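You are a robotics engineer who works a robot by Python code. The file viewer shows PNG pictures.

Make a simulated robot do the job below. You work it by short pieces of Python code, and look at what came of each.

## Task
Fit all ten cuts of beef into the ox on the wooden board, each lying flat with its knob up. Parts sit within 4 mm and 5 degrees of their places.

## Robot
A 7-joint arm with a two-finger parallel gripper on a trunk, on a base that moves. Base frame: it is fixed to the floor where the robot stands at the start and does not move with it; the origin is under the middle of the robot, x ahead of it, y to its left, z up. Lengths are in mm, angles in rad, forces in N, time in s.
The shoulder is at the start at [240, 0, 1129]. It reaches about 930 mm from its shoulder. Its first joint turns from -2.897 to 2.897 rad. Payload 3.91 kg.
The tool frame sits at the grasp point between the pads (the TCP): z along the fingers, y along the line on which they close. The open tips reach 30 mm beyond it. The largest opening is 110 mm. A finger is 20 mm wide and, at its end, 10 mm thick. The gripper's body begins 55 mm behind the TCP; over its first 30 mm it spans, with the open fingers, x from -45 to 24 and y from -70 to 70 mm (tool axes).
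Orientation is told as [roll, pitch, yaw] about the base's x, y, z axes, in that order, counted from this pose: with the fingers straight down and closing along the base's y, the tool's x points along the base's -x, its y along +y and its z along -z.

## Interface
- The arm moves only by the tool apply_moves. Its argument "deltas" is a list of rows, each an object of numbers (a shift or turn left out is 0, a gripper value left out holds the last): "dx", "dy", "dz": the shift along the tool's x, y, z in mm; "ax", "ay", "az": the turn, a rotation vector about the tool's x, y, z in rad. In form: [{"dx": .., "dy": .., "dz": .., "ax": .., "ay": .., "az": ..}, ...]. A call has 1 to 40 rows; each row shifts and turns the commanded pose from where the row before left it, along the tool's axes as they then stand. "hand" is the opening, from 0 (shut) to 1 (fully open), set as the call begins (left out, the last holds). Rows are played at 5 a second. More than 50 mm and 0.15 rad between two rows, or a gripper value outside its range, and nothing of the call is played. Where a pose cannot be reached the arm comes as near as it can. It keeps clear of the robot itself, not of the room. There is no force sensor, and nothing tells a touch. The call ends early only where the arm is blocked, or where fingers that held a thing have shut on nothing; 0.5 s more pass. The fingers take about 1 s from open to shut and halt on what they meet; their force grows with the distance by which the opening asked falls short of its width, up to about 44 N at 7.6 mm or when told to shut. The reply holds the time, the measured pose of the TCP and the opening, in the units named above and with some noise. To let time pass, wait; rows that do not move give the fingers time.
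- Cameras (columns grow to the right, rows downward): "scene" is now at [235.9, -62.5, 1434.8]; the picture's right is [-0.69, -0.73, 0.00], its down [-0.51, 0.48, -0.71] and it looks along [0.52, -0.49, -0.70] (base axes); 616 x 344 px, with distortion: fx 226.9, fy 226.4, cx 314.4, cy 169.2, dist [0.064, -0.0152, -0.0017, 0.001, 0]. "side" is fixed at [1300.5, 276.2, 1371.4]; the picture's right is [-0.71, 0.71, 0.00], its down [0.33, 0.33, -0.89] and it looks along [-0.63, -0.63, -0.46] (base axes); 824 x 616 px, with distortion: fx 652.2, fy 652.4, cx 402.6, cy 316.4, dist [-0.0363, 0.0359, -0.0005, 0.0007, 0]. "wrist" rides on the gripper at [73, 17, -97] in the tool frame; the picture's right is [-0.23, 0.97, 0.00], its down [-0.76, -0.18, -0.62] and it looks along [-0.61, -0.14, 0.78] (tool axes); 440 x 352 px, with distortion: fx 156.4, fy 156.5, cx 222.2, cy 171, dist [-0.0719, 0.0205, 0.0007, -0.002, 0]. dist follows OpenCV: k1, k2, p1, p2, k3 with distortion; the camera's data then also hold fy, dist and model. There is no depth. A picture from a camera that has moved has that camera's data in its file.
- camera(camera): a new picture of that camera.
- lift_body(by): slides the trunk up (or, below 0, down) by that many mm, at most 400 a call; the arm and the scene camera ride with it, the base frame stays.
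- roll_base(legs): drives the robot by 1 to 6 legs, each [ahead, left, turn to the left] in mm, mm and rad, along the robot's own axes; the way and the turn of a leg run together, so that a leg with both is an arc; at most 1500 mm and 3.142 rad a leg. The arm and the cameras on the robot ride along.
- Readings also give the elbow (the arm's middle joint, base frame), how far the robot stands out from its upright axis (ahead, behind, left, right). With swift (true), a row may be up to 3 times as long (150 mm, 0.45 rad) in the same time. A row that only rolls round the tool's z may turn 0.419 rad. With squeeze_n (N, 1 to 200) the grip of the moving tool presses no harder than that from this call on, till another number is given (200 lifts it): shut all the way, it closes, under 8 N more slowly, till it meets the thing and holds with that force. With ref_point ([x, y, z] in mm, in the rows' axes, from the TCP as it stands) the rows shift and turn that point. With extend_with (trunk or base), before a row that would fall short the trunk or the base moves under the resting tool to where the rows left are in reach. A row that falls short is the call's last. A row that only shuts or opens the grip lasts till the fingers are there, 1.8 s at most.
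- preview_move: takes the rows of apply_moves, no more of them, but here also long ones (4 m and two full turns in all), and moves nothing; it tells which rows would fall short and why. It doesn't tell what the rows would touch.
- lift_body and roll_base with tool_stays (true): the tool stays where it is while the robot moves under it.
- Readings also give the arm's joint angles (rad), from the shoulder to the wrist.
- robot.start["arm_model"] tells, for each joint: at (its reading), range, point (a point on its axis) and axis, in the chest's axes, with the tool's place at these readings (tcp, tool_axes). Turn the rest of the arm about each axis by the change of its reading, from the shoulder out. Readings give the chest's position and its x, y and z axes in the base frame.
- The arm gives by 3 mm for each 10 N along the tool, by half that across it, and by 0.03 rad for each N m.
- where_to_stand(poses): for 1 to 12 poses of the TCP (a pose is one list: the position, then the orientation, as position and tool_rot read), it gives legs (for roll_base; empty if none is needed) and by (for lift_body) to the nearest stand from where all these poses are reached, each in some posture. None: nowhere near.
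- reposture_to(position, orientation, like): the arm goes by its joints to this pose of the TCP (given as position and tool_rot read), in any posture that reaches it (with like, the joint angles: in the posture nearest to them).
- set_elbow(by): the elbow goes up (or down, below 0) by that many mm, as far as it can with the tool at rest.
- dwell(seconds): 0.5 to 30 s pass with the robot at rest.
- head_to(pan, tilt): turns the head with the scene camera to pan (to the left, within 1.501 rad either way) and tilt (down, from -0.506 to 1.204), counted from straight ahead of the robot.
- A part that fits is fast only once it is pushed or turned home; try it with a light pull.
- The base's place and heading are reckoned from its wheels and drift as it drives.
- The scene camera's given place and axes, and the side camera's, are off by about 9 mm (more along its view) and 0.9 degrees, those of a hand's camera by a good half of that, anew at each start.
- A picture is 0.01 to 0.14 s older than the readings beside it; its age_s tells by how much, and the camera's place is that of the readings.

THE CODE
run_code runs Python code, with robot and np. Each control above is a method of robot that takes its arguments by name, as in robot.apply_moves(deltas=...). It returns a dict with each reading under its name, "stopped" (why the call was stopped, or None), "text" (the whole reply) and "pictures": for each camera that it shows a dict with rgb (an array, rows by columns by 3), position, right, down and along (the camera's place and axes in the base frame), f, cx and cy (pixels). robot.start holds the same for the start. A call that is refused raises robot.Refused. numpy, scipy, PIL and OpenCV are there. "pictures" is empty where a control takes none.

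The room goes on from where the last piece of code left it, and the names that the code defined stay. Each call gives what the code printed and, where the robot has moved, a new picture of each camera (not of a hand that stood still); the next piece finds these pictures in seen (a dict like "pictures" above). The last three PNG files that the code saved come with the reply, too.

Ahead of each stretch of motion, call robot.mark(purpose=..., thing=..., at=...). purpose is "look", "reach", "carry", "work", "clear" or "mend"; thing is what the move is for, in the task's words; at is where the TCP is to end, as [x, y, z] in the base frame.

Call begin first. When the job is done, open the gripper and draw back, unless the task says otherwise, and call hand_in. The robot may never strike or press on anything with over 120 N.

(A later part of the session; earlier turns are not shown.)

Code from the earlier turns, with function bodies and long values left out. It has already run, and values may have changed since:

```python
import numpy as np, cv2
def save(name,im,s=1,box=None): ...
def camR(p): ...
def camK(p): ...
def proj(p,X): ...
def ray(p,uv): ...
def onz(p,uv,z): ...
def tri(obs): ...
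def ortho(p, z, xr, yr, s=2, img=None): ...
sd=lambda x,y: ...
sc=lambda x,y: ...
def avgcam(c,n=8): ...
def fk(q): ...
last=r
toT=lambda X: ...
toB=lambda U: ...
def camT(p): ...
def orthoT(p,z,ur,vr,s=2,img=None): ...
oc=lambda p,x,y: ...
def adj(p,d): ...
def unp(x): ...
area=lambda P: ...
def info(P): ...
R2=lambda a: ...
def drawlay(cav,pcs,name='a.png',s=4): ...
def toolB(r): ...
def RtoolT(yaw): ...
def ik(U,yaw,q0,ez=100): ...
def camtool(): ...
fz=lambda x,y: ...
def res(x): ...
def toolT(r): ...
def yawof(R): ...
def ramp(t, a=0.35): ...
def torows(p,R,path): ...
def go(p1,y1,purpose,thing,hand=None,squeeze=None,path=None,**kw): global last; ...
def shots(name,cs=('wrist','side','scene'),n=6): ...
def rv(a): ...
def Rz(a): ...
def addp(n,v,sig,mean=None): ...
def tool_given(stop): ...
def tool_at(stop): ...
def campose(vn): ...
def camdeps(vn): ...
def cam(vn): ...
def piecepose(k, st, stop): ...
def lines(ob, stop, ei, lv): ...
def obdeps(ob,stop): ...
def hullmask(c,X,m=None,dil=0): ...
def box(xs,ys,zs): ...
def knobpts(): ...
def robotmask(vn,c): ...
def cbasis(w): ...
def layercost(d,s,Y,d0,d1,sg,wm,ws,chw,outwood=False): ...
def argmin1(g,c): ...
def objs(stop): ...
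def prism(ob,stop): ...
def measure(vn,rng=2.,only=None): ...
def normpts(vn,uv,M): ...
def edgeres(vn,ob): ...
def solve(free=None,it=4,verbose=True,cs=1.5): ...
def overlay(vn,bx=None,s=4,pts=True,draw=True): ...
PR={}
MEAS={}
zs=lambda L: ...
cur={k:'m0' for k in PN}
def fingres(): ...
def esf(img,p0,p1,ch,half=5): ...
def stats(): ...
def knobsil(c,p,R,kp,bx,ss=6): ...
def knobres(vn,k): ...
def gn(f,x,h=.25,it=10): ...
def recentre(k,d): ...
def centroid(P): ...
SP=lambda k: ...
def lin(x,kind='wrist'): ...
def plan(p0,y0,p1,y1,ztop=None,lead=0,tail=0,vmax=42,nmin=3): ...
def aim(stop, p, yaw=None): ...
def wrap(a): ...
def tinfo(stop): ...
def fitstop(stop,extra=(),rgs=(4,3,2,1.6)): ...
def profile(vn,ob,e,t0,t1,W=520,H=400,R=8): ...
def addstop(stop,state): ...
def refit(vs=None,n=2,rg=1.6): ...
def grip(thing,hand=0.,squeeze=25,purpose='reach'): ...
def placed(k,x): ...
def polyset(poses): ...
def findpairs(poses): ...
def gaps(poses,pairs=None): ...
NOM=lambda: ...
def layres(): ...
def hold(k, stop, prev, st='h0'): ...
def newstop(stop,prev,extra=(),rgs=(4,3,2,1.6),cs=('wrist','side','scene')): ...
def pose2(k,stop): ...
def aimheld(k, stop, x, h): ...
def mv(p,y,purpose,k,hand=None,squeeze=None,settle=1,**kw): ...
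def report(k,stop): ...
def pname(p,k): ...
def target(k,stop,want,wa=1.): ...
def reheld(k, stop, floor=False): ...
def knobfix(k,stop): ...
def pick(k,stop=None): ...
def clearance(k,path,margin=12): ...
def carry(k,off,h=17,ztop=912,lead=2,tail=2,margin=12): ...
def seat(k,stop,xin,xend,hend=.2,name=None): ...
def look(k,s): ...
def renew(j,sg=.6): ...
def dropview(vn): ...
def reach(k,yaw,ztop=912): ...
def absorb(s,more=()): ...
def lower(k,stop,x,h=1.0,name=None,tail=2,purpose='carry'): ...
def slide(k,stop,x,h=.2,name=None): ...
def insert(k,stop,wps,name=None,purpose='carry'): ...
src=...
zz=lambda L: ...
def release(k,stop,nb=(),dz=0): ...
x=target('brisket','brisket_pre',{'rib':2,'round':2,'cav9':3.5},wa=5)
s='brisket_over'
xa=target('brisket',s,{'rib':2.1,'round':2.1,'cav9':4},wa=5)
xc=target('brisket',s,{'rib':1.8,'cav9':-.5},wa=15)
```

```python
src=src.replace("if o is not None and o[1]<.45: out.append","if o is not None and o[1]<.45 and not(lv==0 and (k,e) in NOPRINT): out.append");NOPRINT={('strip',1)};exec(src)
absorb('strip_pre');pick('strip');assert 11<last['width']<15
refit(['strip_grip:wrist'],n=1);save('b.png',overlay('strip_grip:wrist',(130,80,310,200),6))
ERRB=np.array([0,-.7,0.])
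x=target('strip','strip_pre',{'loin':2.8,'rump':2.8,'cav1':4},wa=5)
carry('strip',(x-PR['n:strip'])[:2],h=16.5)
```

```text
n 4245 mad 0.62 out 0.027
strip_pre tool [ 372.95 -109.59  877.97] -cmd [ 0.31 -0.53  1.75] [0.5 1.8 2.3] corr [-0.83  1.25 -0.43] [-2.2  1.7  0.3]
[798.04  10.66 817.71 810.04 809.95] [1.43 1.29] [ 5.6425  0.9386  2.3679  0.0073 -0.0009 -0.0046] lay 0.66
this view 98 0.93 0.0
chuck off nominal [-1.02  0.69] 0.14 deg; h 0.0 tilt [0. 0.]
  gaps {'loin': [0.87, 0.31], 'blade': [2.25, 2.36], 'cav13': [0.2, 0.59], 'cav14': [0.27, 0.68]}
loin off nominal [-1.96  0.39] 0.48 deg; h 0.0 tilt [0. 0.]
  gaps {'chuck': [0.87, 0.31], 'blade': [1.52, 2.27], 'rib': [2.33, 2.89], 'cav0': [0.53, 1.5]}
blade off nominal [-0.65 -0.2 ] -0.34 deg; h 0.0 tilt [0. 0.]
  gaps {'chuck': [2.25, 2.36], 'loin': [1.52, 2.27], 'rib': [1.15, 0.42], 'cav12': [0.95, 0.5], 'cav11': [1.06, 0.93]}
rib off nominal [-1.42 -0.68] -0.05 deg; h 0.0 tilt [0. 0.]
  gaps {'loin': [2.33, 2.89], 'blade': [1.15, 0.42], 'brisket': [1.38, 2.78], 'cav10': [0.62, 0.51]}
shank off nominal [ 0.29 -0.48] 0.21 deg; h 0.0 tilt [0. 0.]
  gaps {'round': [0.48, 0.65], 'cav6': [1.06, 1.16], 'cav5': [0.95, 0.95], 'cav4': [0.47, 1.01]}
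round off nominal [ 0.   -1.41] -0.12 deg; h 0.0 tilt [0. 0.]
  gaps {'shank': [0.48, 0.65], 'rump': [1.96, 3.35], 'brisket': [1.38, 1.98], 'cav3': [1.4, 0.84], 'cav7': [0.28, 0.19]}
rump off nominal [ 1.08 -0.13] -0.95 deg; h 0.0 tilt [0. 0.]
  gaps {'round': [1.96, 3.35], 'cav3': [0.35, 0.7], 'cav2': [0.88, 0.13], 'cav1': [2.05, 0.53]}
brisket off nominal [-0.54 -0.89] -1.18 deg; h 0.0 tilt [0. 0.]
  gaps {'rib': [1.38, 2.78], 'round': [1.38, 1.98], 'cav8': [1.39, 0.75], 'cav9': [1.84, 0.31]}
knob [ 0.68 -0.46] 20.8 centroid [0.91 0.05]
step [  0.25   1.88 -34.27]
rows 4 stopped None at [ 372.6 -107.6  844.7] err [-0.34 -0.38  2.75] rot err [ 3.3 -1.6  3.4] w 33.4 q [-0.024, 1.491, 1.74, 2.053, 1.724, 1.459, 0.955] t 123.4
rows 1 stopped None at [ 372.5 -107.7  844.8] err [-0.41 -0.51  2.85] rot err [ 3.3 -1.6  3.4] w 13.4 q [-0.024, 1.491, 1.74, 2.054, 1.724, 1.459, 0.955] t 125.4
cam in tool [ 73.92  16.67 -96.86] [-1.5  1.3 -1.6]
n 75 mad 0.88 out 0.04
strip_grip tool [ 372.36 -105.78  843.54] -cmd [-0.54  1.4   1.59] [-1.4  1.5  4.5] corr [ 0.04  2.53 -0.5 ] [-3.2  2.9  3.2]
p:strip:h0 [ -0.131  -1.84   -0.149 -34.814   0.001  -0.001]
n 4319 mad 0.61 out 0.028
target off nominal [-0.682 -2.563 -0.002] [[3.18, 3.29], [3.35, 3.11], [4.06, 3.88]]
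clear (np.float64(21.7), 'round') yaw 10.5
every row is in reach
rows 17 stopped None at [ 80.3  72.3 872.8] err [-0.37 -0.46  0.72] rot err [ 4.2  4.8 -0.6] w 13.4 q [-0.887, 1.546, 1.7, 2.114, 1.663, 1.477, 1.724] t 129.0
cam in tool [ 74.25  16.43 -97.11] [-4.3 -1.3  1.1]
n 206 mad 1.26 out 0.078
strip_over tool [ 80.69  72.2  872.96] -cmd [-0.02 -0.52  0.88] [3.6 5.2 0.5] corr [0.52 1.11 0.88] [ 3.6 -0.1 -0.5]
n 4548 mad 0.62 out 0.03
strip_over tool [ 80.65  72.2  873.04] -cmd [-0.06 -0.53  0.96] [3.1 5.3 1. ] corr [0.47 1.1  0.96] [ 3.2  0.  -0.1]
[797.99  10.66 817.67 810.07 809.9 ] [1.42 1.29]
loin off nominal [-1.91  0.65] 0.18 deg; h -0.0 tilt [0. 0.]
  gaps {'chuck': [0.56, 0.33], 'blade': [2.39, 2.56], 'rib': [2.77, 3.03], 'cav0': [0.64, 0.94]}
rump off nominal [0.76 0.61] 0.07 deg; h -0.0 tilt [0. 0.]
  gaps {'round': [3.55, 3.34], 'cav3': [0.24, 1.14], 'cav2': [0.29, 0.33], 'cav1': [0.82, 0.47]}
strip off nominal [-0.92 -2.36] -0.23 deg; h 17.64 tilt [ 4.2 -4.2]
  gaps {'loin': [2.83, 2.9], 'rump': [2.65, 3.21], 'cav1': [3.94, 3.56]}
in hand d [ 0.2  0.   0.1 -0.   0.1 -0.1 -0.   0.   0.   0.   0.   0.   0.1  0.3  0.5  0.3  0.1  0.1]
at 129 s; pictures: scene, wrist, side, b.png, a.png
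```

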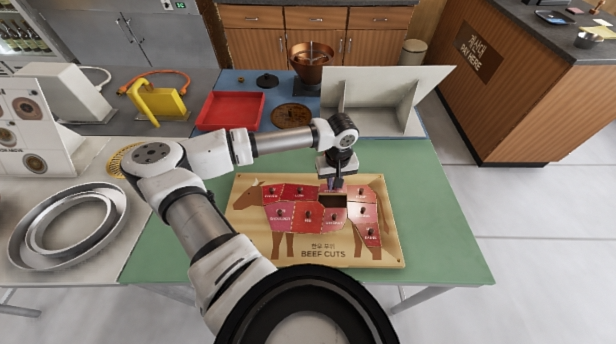

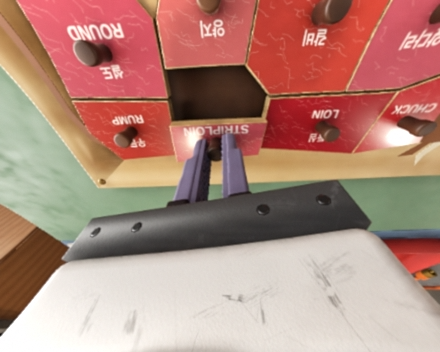

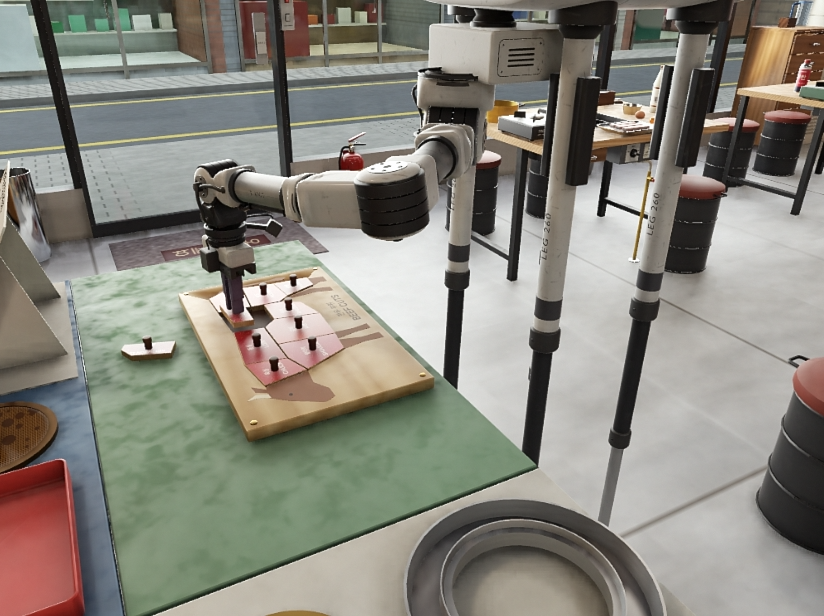

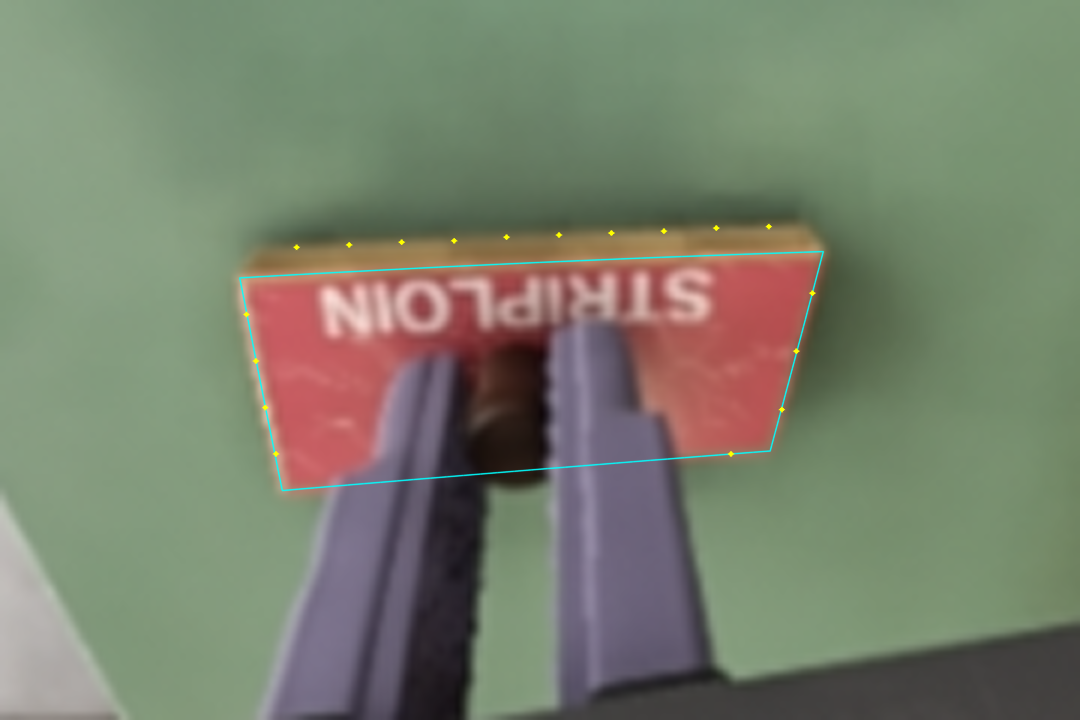

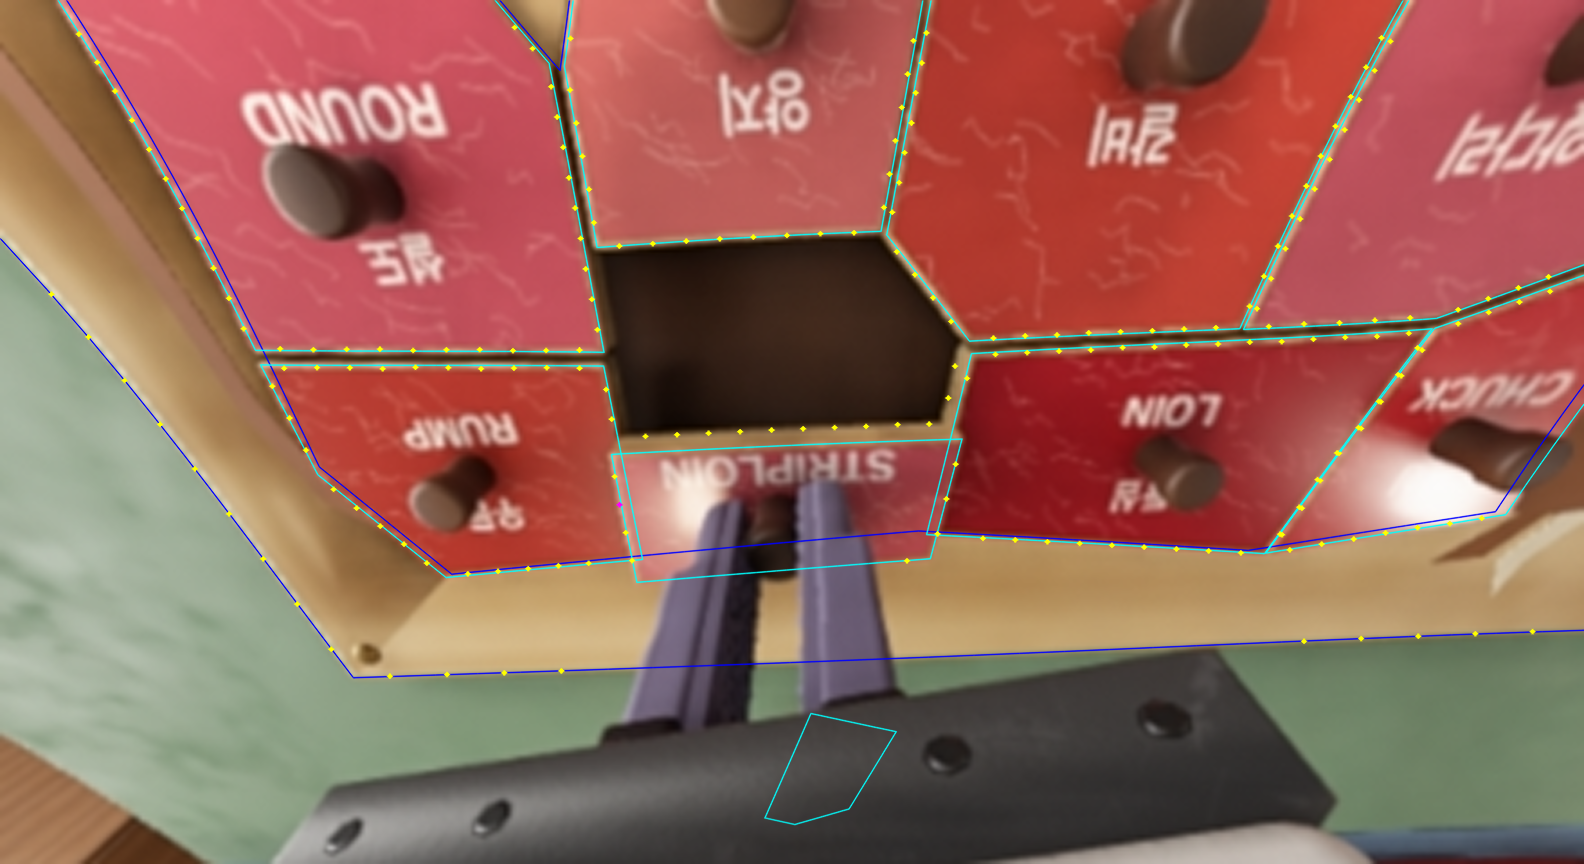

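```python
s='strip_over'
xa=target('strip',s,{'loin':2.9,'rump':2.9,'cav1':3.7},wa=5);xc=target('strip',s,{'loin':3,'rump':2.5,'cav1':-.3},wa=5)
insert('strip',s,[(xa,16),(xa,11),(xa,5),(xa*.9+xc*.1,1.2),(xa*.35+xc*.65,.2),(xc,-.2)])
```

```text
target off nominal [-0.872 -2.313  0.001] [[2.97, 2.87], [2.74, 3.11], [3.67, 3.72]]
target off nominal [-0.245  1.724  0.001] [[3.08, 2.98], [2.35, 2.72], [-0.32, -0.28]]
rows [[0.0, 0.0, -1.6], [0.0, 0.0, -6.6], [0.0, 0.0, -12.6], [0.1, 0.4, -16.4], [0.4, 2.7, -17.4], [0.7, 4.1, -17.8]] 0.0051
rows 7 stopped None at [ 81.6  76.6 855.7] err [ 0.22 -0.17  1.45] rot err [-0.8  3.9  0.3] w 13.4 q [-0.876, 1.527, 1.733, 2.091, 1.691, 1.456, 1.726] t 130.5
cam in tool [ 75.35  17.   -96.53] [-2.7 -0.4 -0.3]
n 234 mad 0.85 out 0.004
strip_home tool [ 81.53  75.55 856.01] -cmd [ 0.16 -1.26  1.76] [-0.3  4.9  0.8] corr [0.34 1.12 1.47] [3.1 0.3 0.6]
n 234 mad 0.81 out 0.004
strip_home tool [ 81.53  75.55 856.01] -cmd [ 0.16 -1.26  1.76] [-0.3  4.9  0.8] corr [0.34 1.12 1.47] [3.1 0.3 0.6]
loin d [ 0.4  1.   0.8  0.6  0.7  0.3  0.3  0.3 -0.2  0.2 -0.6 -0.6 -0.6 -0.1 -0.1 -0.4 -0.2 -0.2 -0.1 -0.2 -0.1 -0.1 -0.3  0.2 -0.1  0.1  0.3  0.4  0.3  0.2  0.3  0.1  0.2
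  0.3  0.4  0.3  0.4  0.4  0.3  0.3  0.3  0.3  0.2  0.2]
rump d [ 0.2  0.   0.1  0.1  0.   0.   0.2 -0.   0.2  0.2 -0.1  0.1 -0.1 -0.2 -0.  -0.2 -0.   0.1 -0.2 -0.2 -0.2  0.3  0.4  0.1  0.1  0.2 -0.4 -0.3 -0.3 -0.2 -0.1 -0.1]
strip off nominal [0.15 0.59] -0.21 deg; h 0.9 tilt [-3.4 10.9]
  gaps {'loin': [3.51, 3.57], 'rump': [1.77, 2.33], 'cav1': [1.04, 0.68]}
in hand change [ 0.109 -0.309 -0.005  0.29  -0.013 -0.005]
at 131 s; pictures: scene, wrist, side, a.png
```

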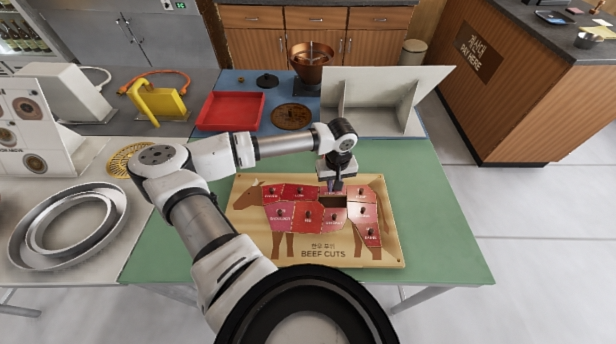

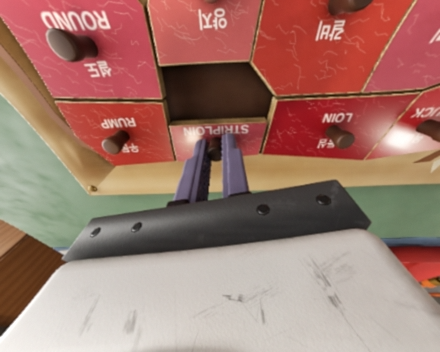

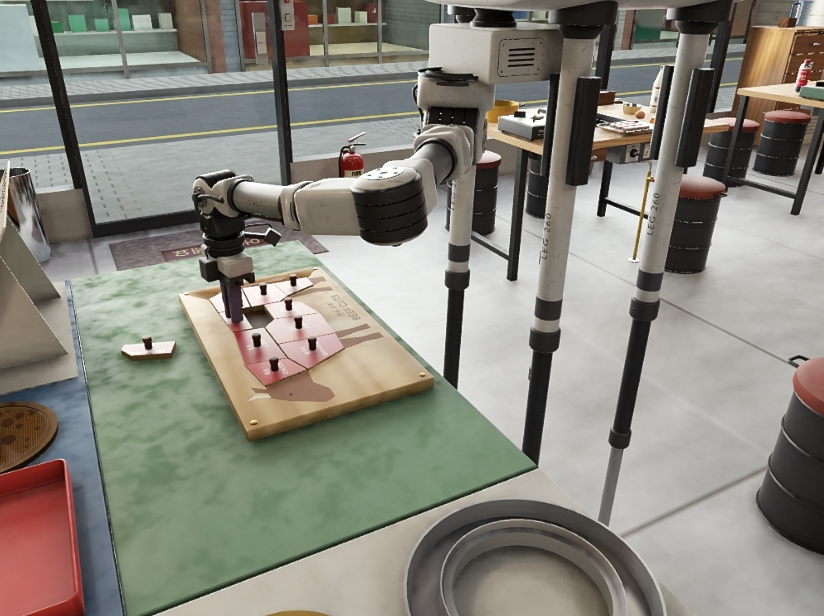

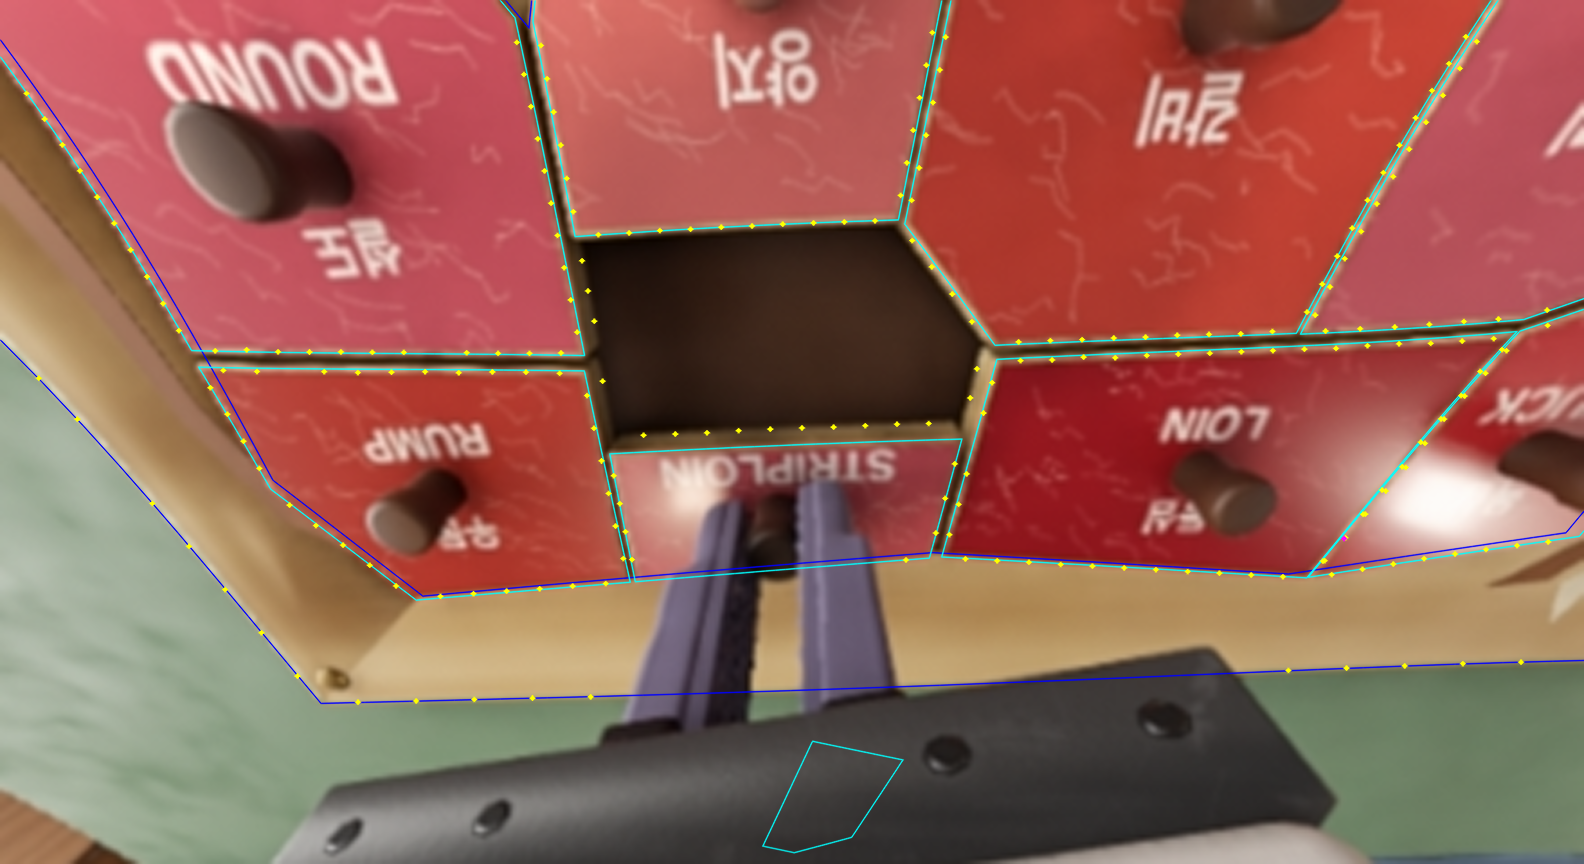

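```python
ERRB=np.array([-1.3,-.7,0.5])
release('strip','strip_home',[],dz=.6);reach('tender',-28)
```

```text
rows 2 stopped None at [ 81.5  77.1 855. ] err [0.17 0.33 1.35] rot err [-0.8  3.9  0.3] w 33.4 q [-0.874, 1.525, 1.735, 2.087, 1.693, 1.454, 1.728] t 131.5
rows 11 stopped None at [ 73.4 229.9 877.3] err [ 0.73 -0.34  1.15] rot err [-4.1 -1.2 -1.3] w 33.4 q [-0.651, 1.536, 1.66, 1.517, 1.597, 1.482, 2.763] t 134.0
cam in tool [ 73.58  14.99 -97.43] [-3.1 -2.6  1.3]
n 77 mad 0.91 out 0.013
tender_pre tool [ 72.91 229.63 877.18] -cmd [ 0.22 -0.65  1.03] [-8.8  3.1  1.9] corr [-1.19  0.39  0.18] [-3.3  1.3  0.6]
at 134 s; pictures: scene, wrist, side, a.png, b.png
```

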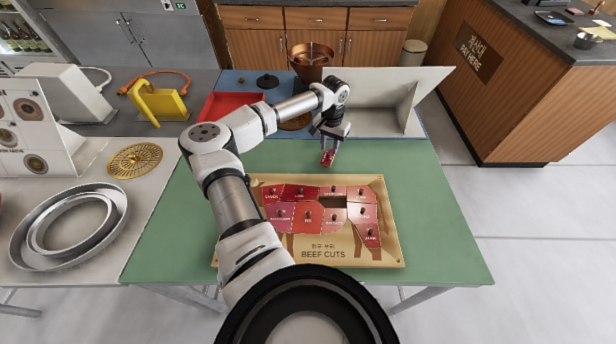

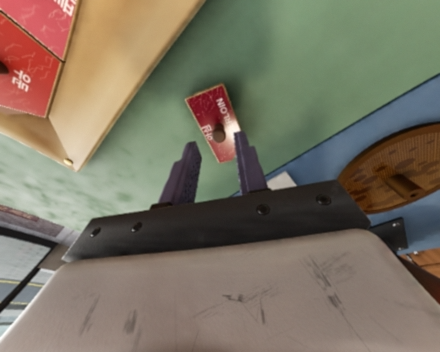

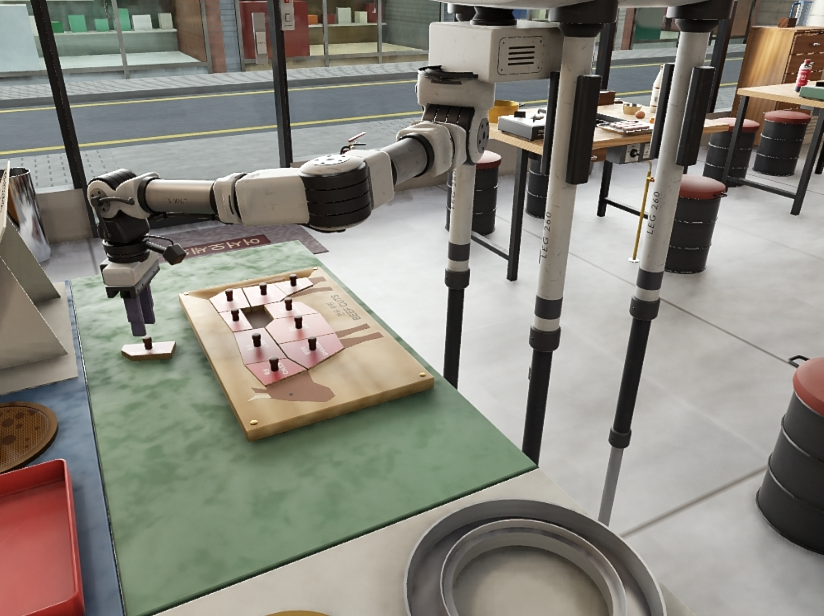

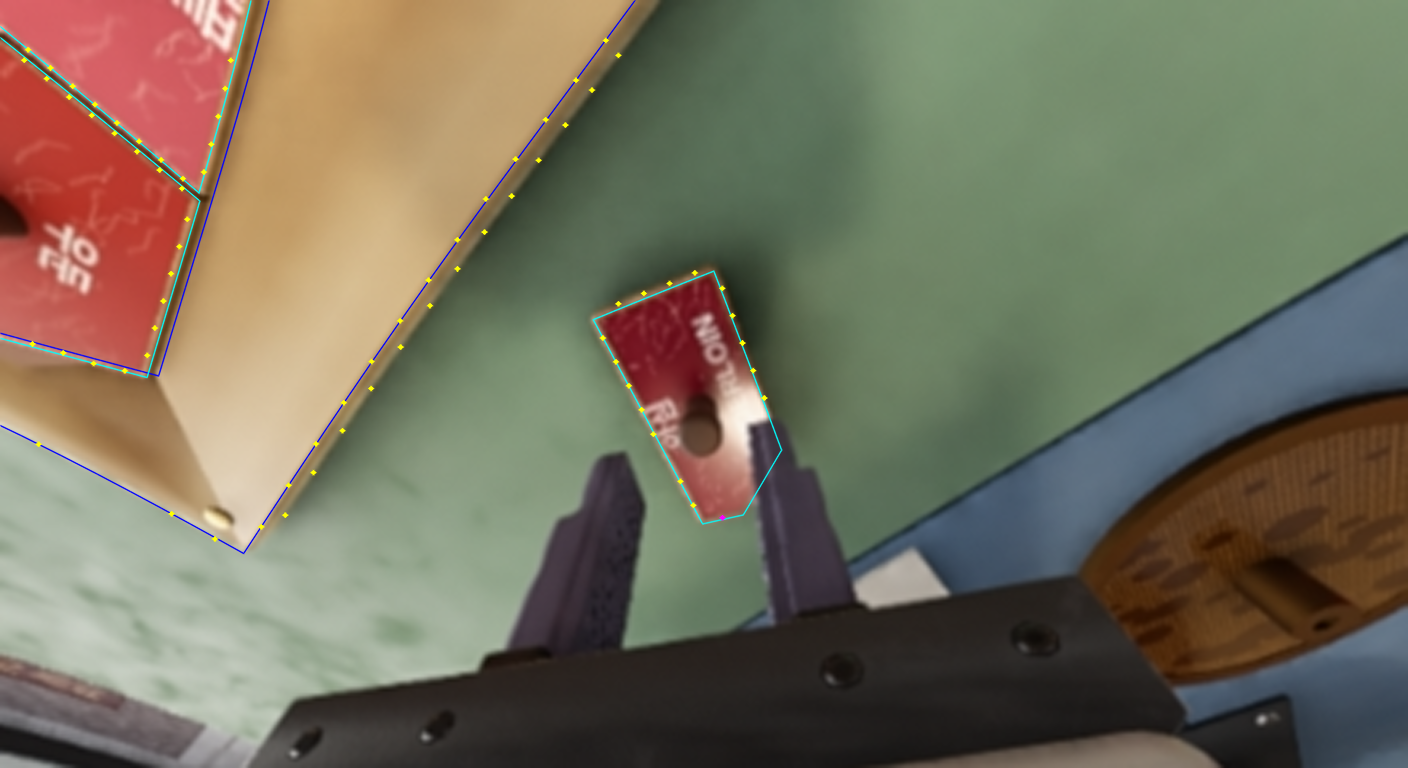

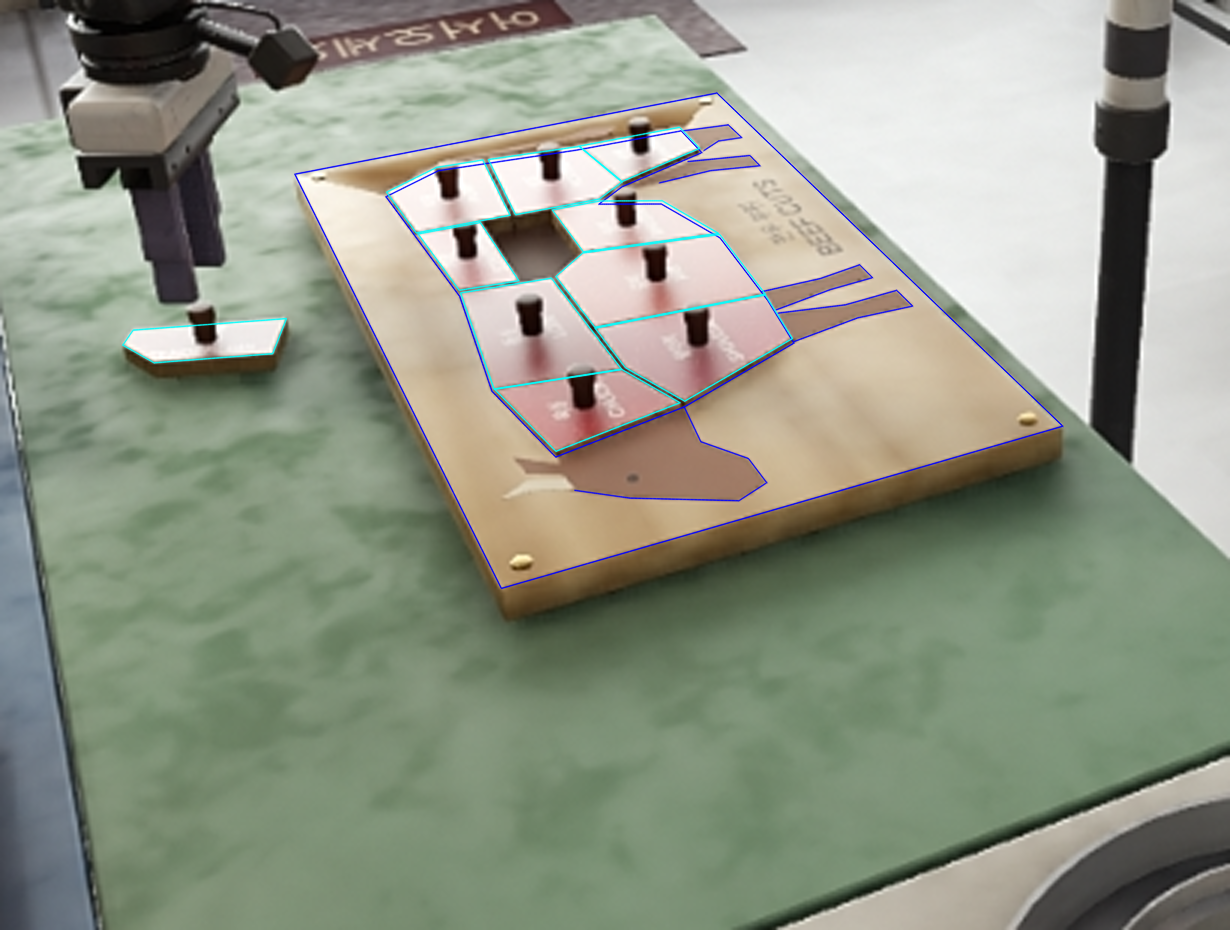

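```python
absorb('tender_pre');knobfix('tender','tender_pre')
knobfix=lambda k,stop:centroid(SP(k))   # glare beside this knob; the other nine knobs all stood at the centroid
pick('tender');assert 11<last['width']<15
refit(['tender_grip:wrist'],n=1);save('b.png',overlay('tender_grip:wrist',(130,70,310,200),6))
ERRB=np.array([0,0,0.3])
WT={j:2.4 for j in('loin','rib','brisket','round','rump','strip')}
x=target('tender','tender_pre',WT,wa=5)
carry('tender',(x-PR['n:tender'])[:2],h=16,margin=6)
```

```text
n 4626 mad 0.62 out 0.028
tender_pre tool [ 72.99 229.6  876.92] -cmd [ 0.29 -0.69  0.77] [-7.8  1.5  2.1] corr [-1.12  0.35 -0.08] [-2.3 -0.2  0.7]
[798.    10.68 817.71 810.11 809.95] [1.43 1.3 ] [ 5.6581  0.9892  2.3943  0.0069 -0.0008 -0.0048] lay 0.64
this view 78 0.81 0.01
chuck off nominal [-0.91  0.74] 0.15 deg; h 0.0 tilt [0. 0.]
  gaps {'loin': [0.57, 0.32], 'blade': [2.69, 2.56], 'cav13': [0.3, 0.69], 'cav14': [0.23, 0.65]}
loin off nominal [-1.89  0.67] 0.2 deg; h 0.0 tilt [0. 0.]
  gaps {'chuck': [0.57, 0.32], 'blade': [2.39, 2.57], 'rib': [2.77, 3.07], 'strip': [3.99, 3.36], 'cav0': [0.58, 0.95]}
blade off nominal [-0.88 -0.48] 0.06 deg; h 0.0 tilt [0. 0.]
  gaps {'chuck': [2.69, 2.56], 'loin': [2.39, 2.57], 'rib': [1.07, 1.08], 'cav12': [0.3, 0.41], 'cav11': [0.68, 0.88]}
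rib off nominal [-1.33 -0.8 ] -0.05 deg; h 0.0 tilt [0. 0.]
  gaps {'loin': [2.77, 3.07], 'blade': [1.07, 1.08], 'brisket': [1.61, 1.42], 'cav10': [0.52, 0.4]}
shank off nominal [ 0.31 -0.5 ] 0.34 deg; h 0.0 tilt [0. 0.]
  gaps {'round': [0.33, 0.65], 'cav6': [1.0, 1.22], 'cav5': [0.94, 1.04], 'cav4': [0.37, 1.06]}
round off nominal [-0.01 -1.53] -0.1 deg; h 0.0 tilt [0. 0.]
  gaps {'shank': [0.33, 0.65], 'rump': [3.57, 3.11], 'brisket': [2.94, 2.88], 'cav3': [1.35, 0.81], 'cav7': [0.18, 0.14]}
rump off nominal [0.64 0.38] 0.25 deg; h 0.0 tilt [0. 0.]
  gaps {'round': [3.57, 3.11], 'strip': [1.98, 1.92], 'cav3': [0.26, 1.23], 'cav2': [0.44, 0.61], 'cav1': [1.02, 0.83]}
brisket off nominal [-1.35 -1.5 ] 0.0 deg; h 0.0 tilt [0. 0.]
  gaps {'rib': [1.61, 1.42], 'round': [2.94, 2.88], 'cav8': [1.51, 1.66], 'cav9': [0.37, 0.27]}
strip off nominal [0.18 0.56] 0.96 deg; h 0.0 tilt [0. 0.]
  gaps {'loin': [3.99, 3.36], 'rump': [1.98, 1.92], 'cav1': [0.18, 1.55]}
knob [ 1.24 -0.75] 10.6 centroid [-0.11 -0.27]
step [ -1.48   0.03 -33.24]
rows 4 stopped None at [ 71.6 229.8 844.1] err [ 0.37 -0.52  1.19] rot err [-4.1 -1.2 -1.3] w 33.4 q [-0.651, 1.491, 1.691, 1.504, 1.639, 1.447, 2.768] t 135.3
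rows 1 stopped None at [ 71.6 229.8 843.9] err [ 0.37 -0.52  0.99] rot err [-4.1 -1.2 -1.3] w 13.4 q [-0.651, 1.491, 1.691, 1.504, 1.639, 1.447, 2.768] t 137.1
cam in tool [ 73.87  15.84 -97.43] [-2.  -0.9 -0.3]
n 55 mad 1.14 out 0.145
tender_grip tool [ 71.03 228.97 843.58] -cmd [-0.19 -1.34  0.67] [-6.3  1.   1.3] corr [-0.59 -0.2  -0.09] [-1.3  0.3  2.3]
p:tender:h0 [ -0.417   1.905  -1.372 -35.006   0.009   0.002]
n 4678 mad 0.62 out 0.029
target off nominal [-0.677 -0.316  0.002] [[2.6, 2.66], [2.53, 2.2], [2.15, 2.11], [2.8, 2.95], [2.83, 2.55], [2.21, 3.09]]
clear (np.float64(21.6), 'strip') yaw 79.8
every row is in reach
rows 24 stopped None at [ 81.7  33.4 871.8] err [-0.23 -0.4   0.39] rot err [0.4 2.  0.3] w 13.4 q [-0.929, 1.553, 1.712, 2.238, 1.672, 1.471, 0.433] t 142.3
cam in tool [ 72.74  18.41 -97.05] [-3.   0.2  1.6]
n 154 mad 0.84 out 0.026
tender_over tool [ 82.13  33.06 871.32] -cmd [ 0.24 -0.74 -0.09] [-0.9 -1.2 -0.8] corr [1.31 1.7  0.21] [-1.1  0.1 -2.2]
n 4831 mad 0.62 out 0.029
tender_over tool [ 82.08  32.99 871.28] -cmd [ 0.19 -0.81 -0.13] [-0.6 -0.6 -0.3] corr [1.26 1.63 0.17] [-0.7  0.6 -1.7]
[798.03  10.69 817.73 810.22 809.97] [1.43 1.3 ]
loin off nominal [-1.9   0.55] 0.18 deg; h 0.0 tilt [0. 0.]
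  gaps {'chuck': [0.53, 0.33], 'blade': [2.44, 2.59], 'rib': [2.78, 3.05], 'strip': [3.49, 3.18], 'cav0': [0.73, 1.03]}
rib off nominal [-1.34 -0.94] -0.03 deg; h 0.0 tilt [0. 0.]
  gaps {'loin': [2.78, 3.05], 'blade': [1.04, 1.12], 'brisket': [1.27, 1.28], 'cav10': [0.34, 0.29]}
round off nominal [-0.09 -1.61] -0.08 deg; h 0.0 tilt [0. 0.]
  gaps {'shank': [0.29, 0.61], 'rump': [3.47, 3.13], 'brisket': [3.05, 3.06], 'cav3': [1.43, 0.91], 'cav7': [0.08, 0.03]}
rump off nominal [0.49 0.28] 0.18 deg; h 0.0 tilt [0. 0.]
  gaps {'round': [3.47, 3.13], 'strip': [1.94, 2.21], 'cav3': [0.44, 1.4], 'cav2': [0.65, 0.78], 'cav1': [1.14, 0.86]}
brisket off nominal [-1.6  -1.65] -0.09 deg; h 0.0 tilt [0. 0.]
  gaps {'rib': [1.27, 1.28], 'round': [3.05, 3.06], 'cav8': [1.7, 1.77], 'cav9': [0.34, 0.19]}
strip off nominal [-0.07  0.91] 0.42 deg; h 0.0 tilt [0. 0.]
  gaps {'loin': [3.49, 3.18], 'rump': [1.94, 2.21], 'cav1': [0.22, 0.81]}
tender off nominal [-0.71 -1.23] -0.25 deg; h 15.62 tilt [6.3 2.2]
  gaps {'loin': [2.68, 2.83], 'rib': [1.99, 1.87], 'round': [2.05, 2.13], 'rump': [2.51, 2.73], 'brisket': [1.86, 1.9], 'strip': [3.12, 4.28]}
in hand d [ 0.  -0.1  0.1  0.  -1.1 -0.9 -0.9 -0.8 -0.1  0.  -0.1]
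at 142 s; pictures: scene, wrist, side, b.png, a.png
```

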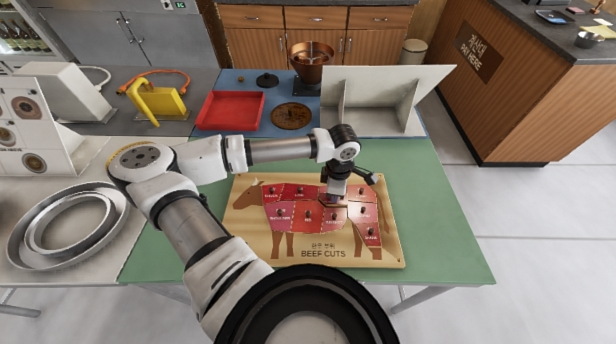

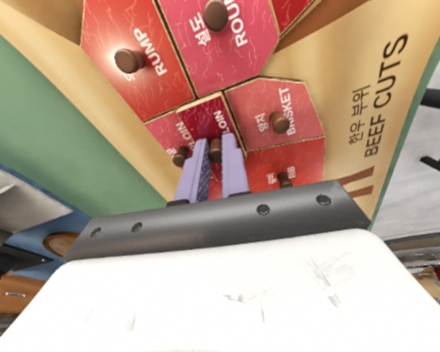

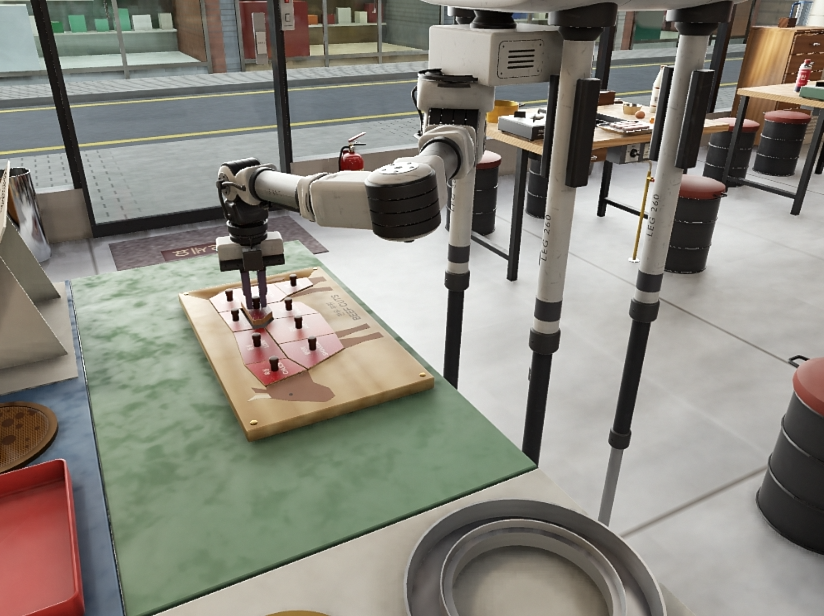

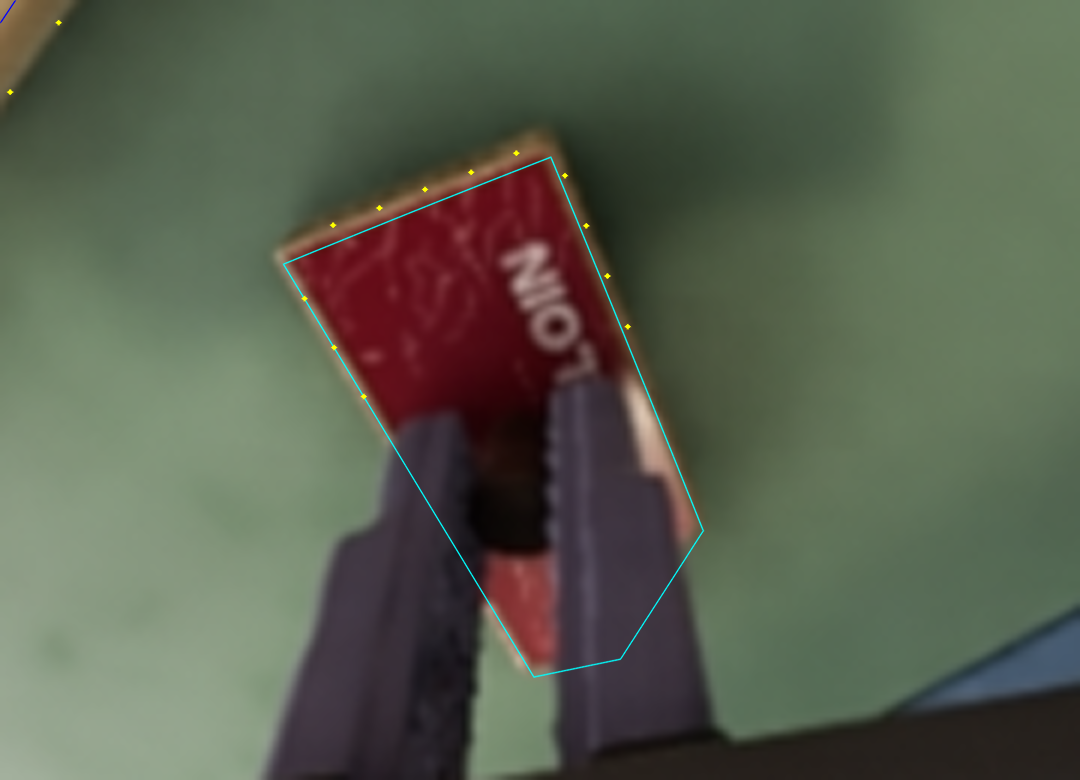

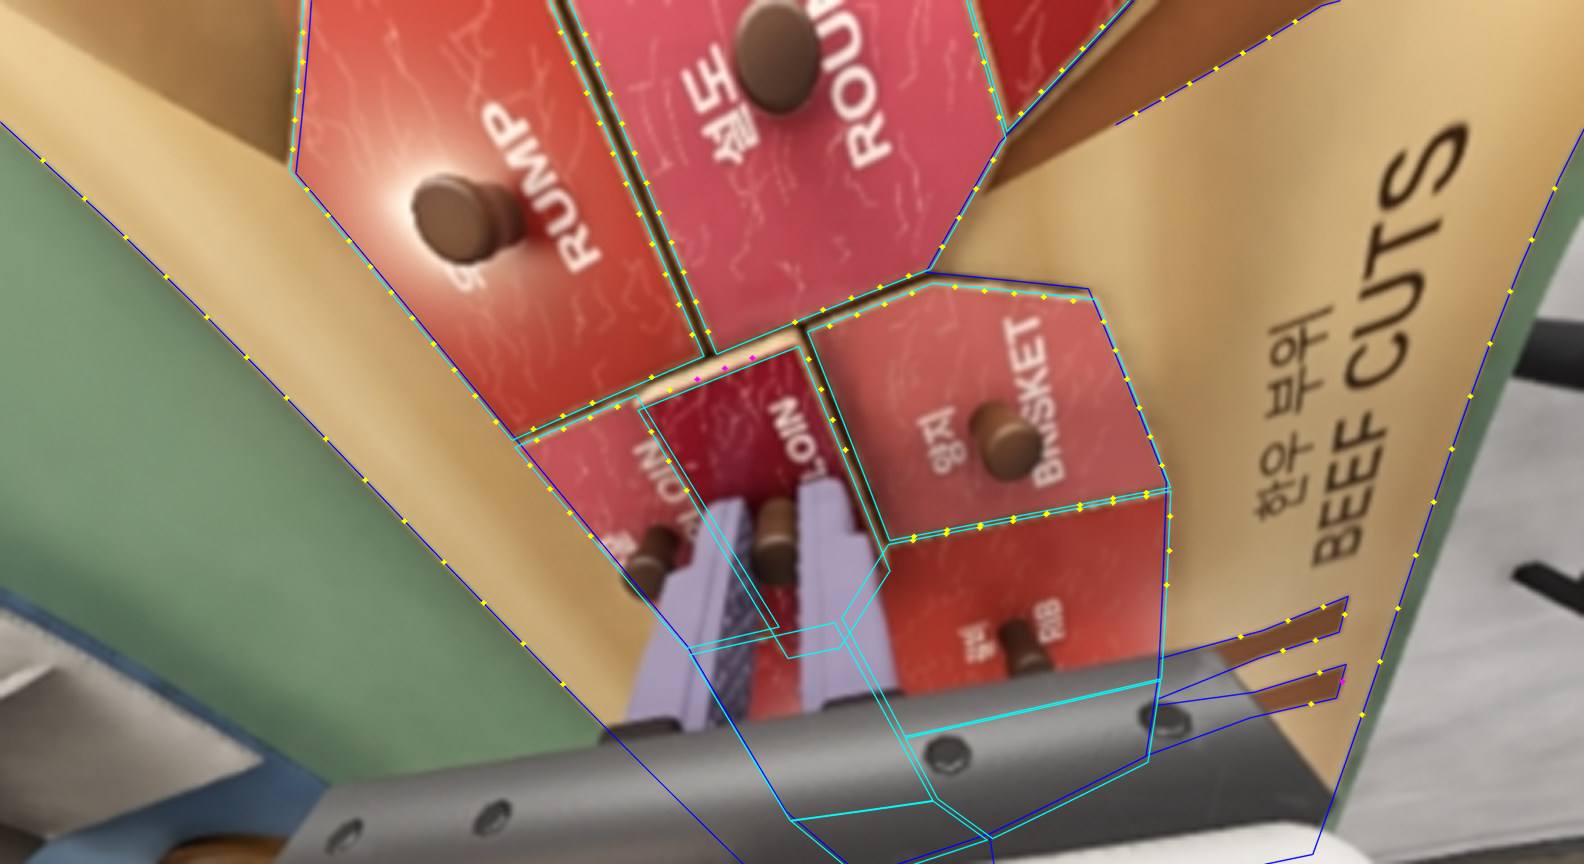

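```python
ob=('tender',cur['tender'])
ims=[profile('tender_grip:wrist',ob,2,.15,.85),profile('tender_grip:wrist',ob,1,.55,.95),profile('tender_grip:wrist',ob,3,.04,.28),profile('tender_over:wrist',ob,2,.15,.85),profile('tender_over:wrist',ob,1,.55,.95),profile('tender_over:wrist',ob,3,.04,.28)]
save('a.png',np.vstack([np.hstack(ims[i:i+3]) for i in(0,3)]))
h_old=PR['p:tender:h0'].copy()
exec(src.replace("if wd<3.2: put(","if wd<2.2: put("))
refit(['tender_grip:wrist','tender_over:wrist'],n=3,rg=2.)
exec(src)
print((PR['p:tender:h0']-h_old).round(3));report('tender','tender_over')
save('b.png',np.hstack([overlay(v,(160,80,270,195),7) for v in('tender_grip:wrist','tender_over:wrist')]))
```

```text
n 4838 mad 0.62 out 0.032
[ 0.012 -0.156 -0.     0.109  0.002  0.001]
tender off nominal [-0.5  -1.28] -0.3 deg; h 15.75 tilt [8.8 2.2]
  gaps {'loin': [2.91, 3.07], 'rib': [2.14, 2.04], 'round': [1.83, 1.93], 'rump': [2.3, 2.51], 'brisket': [1.82, 1.89], 'strip': [3.13, 4.35]}
at 142 s; pictures: a.png, b.png
```

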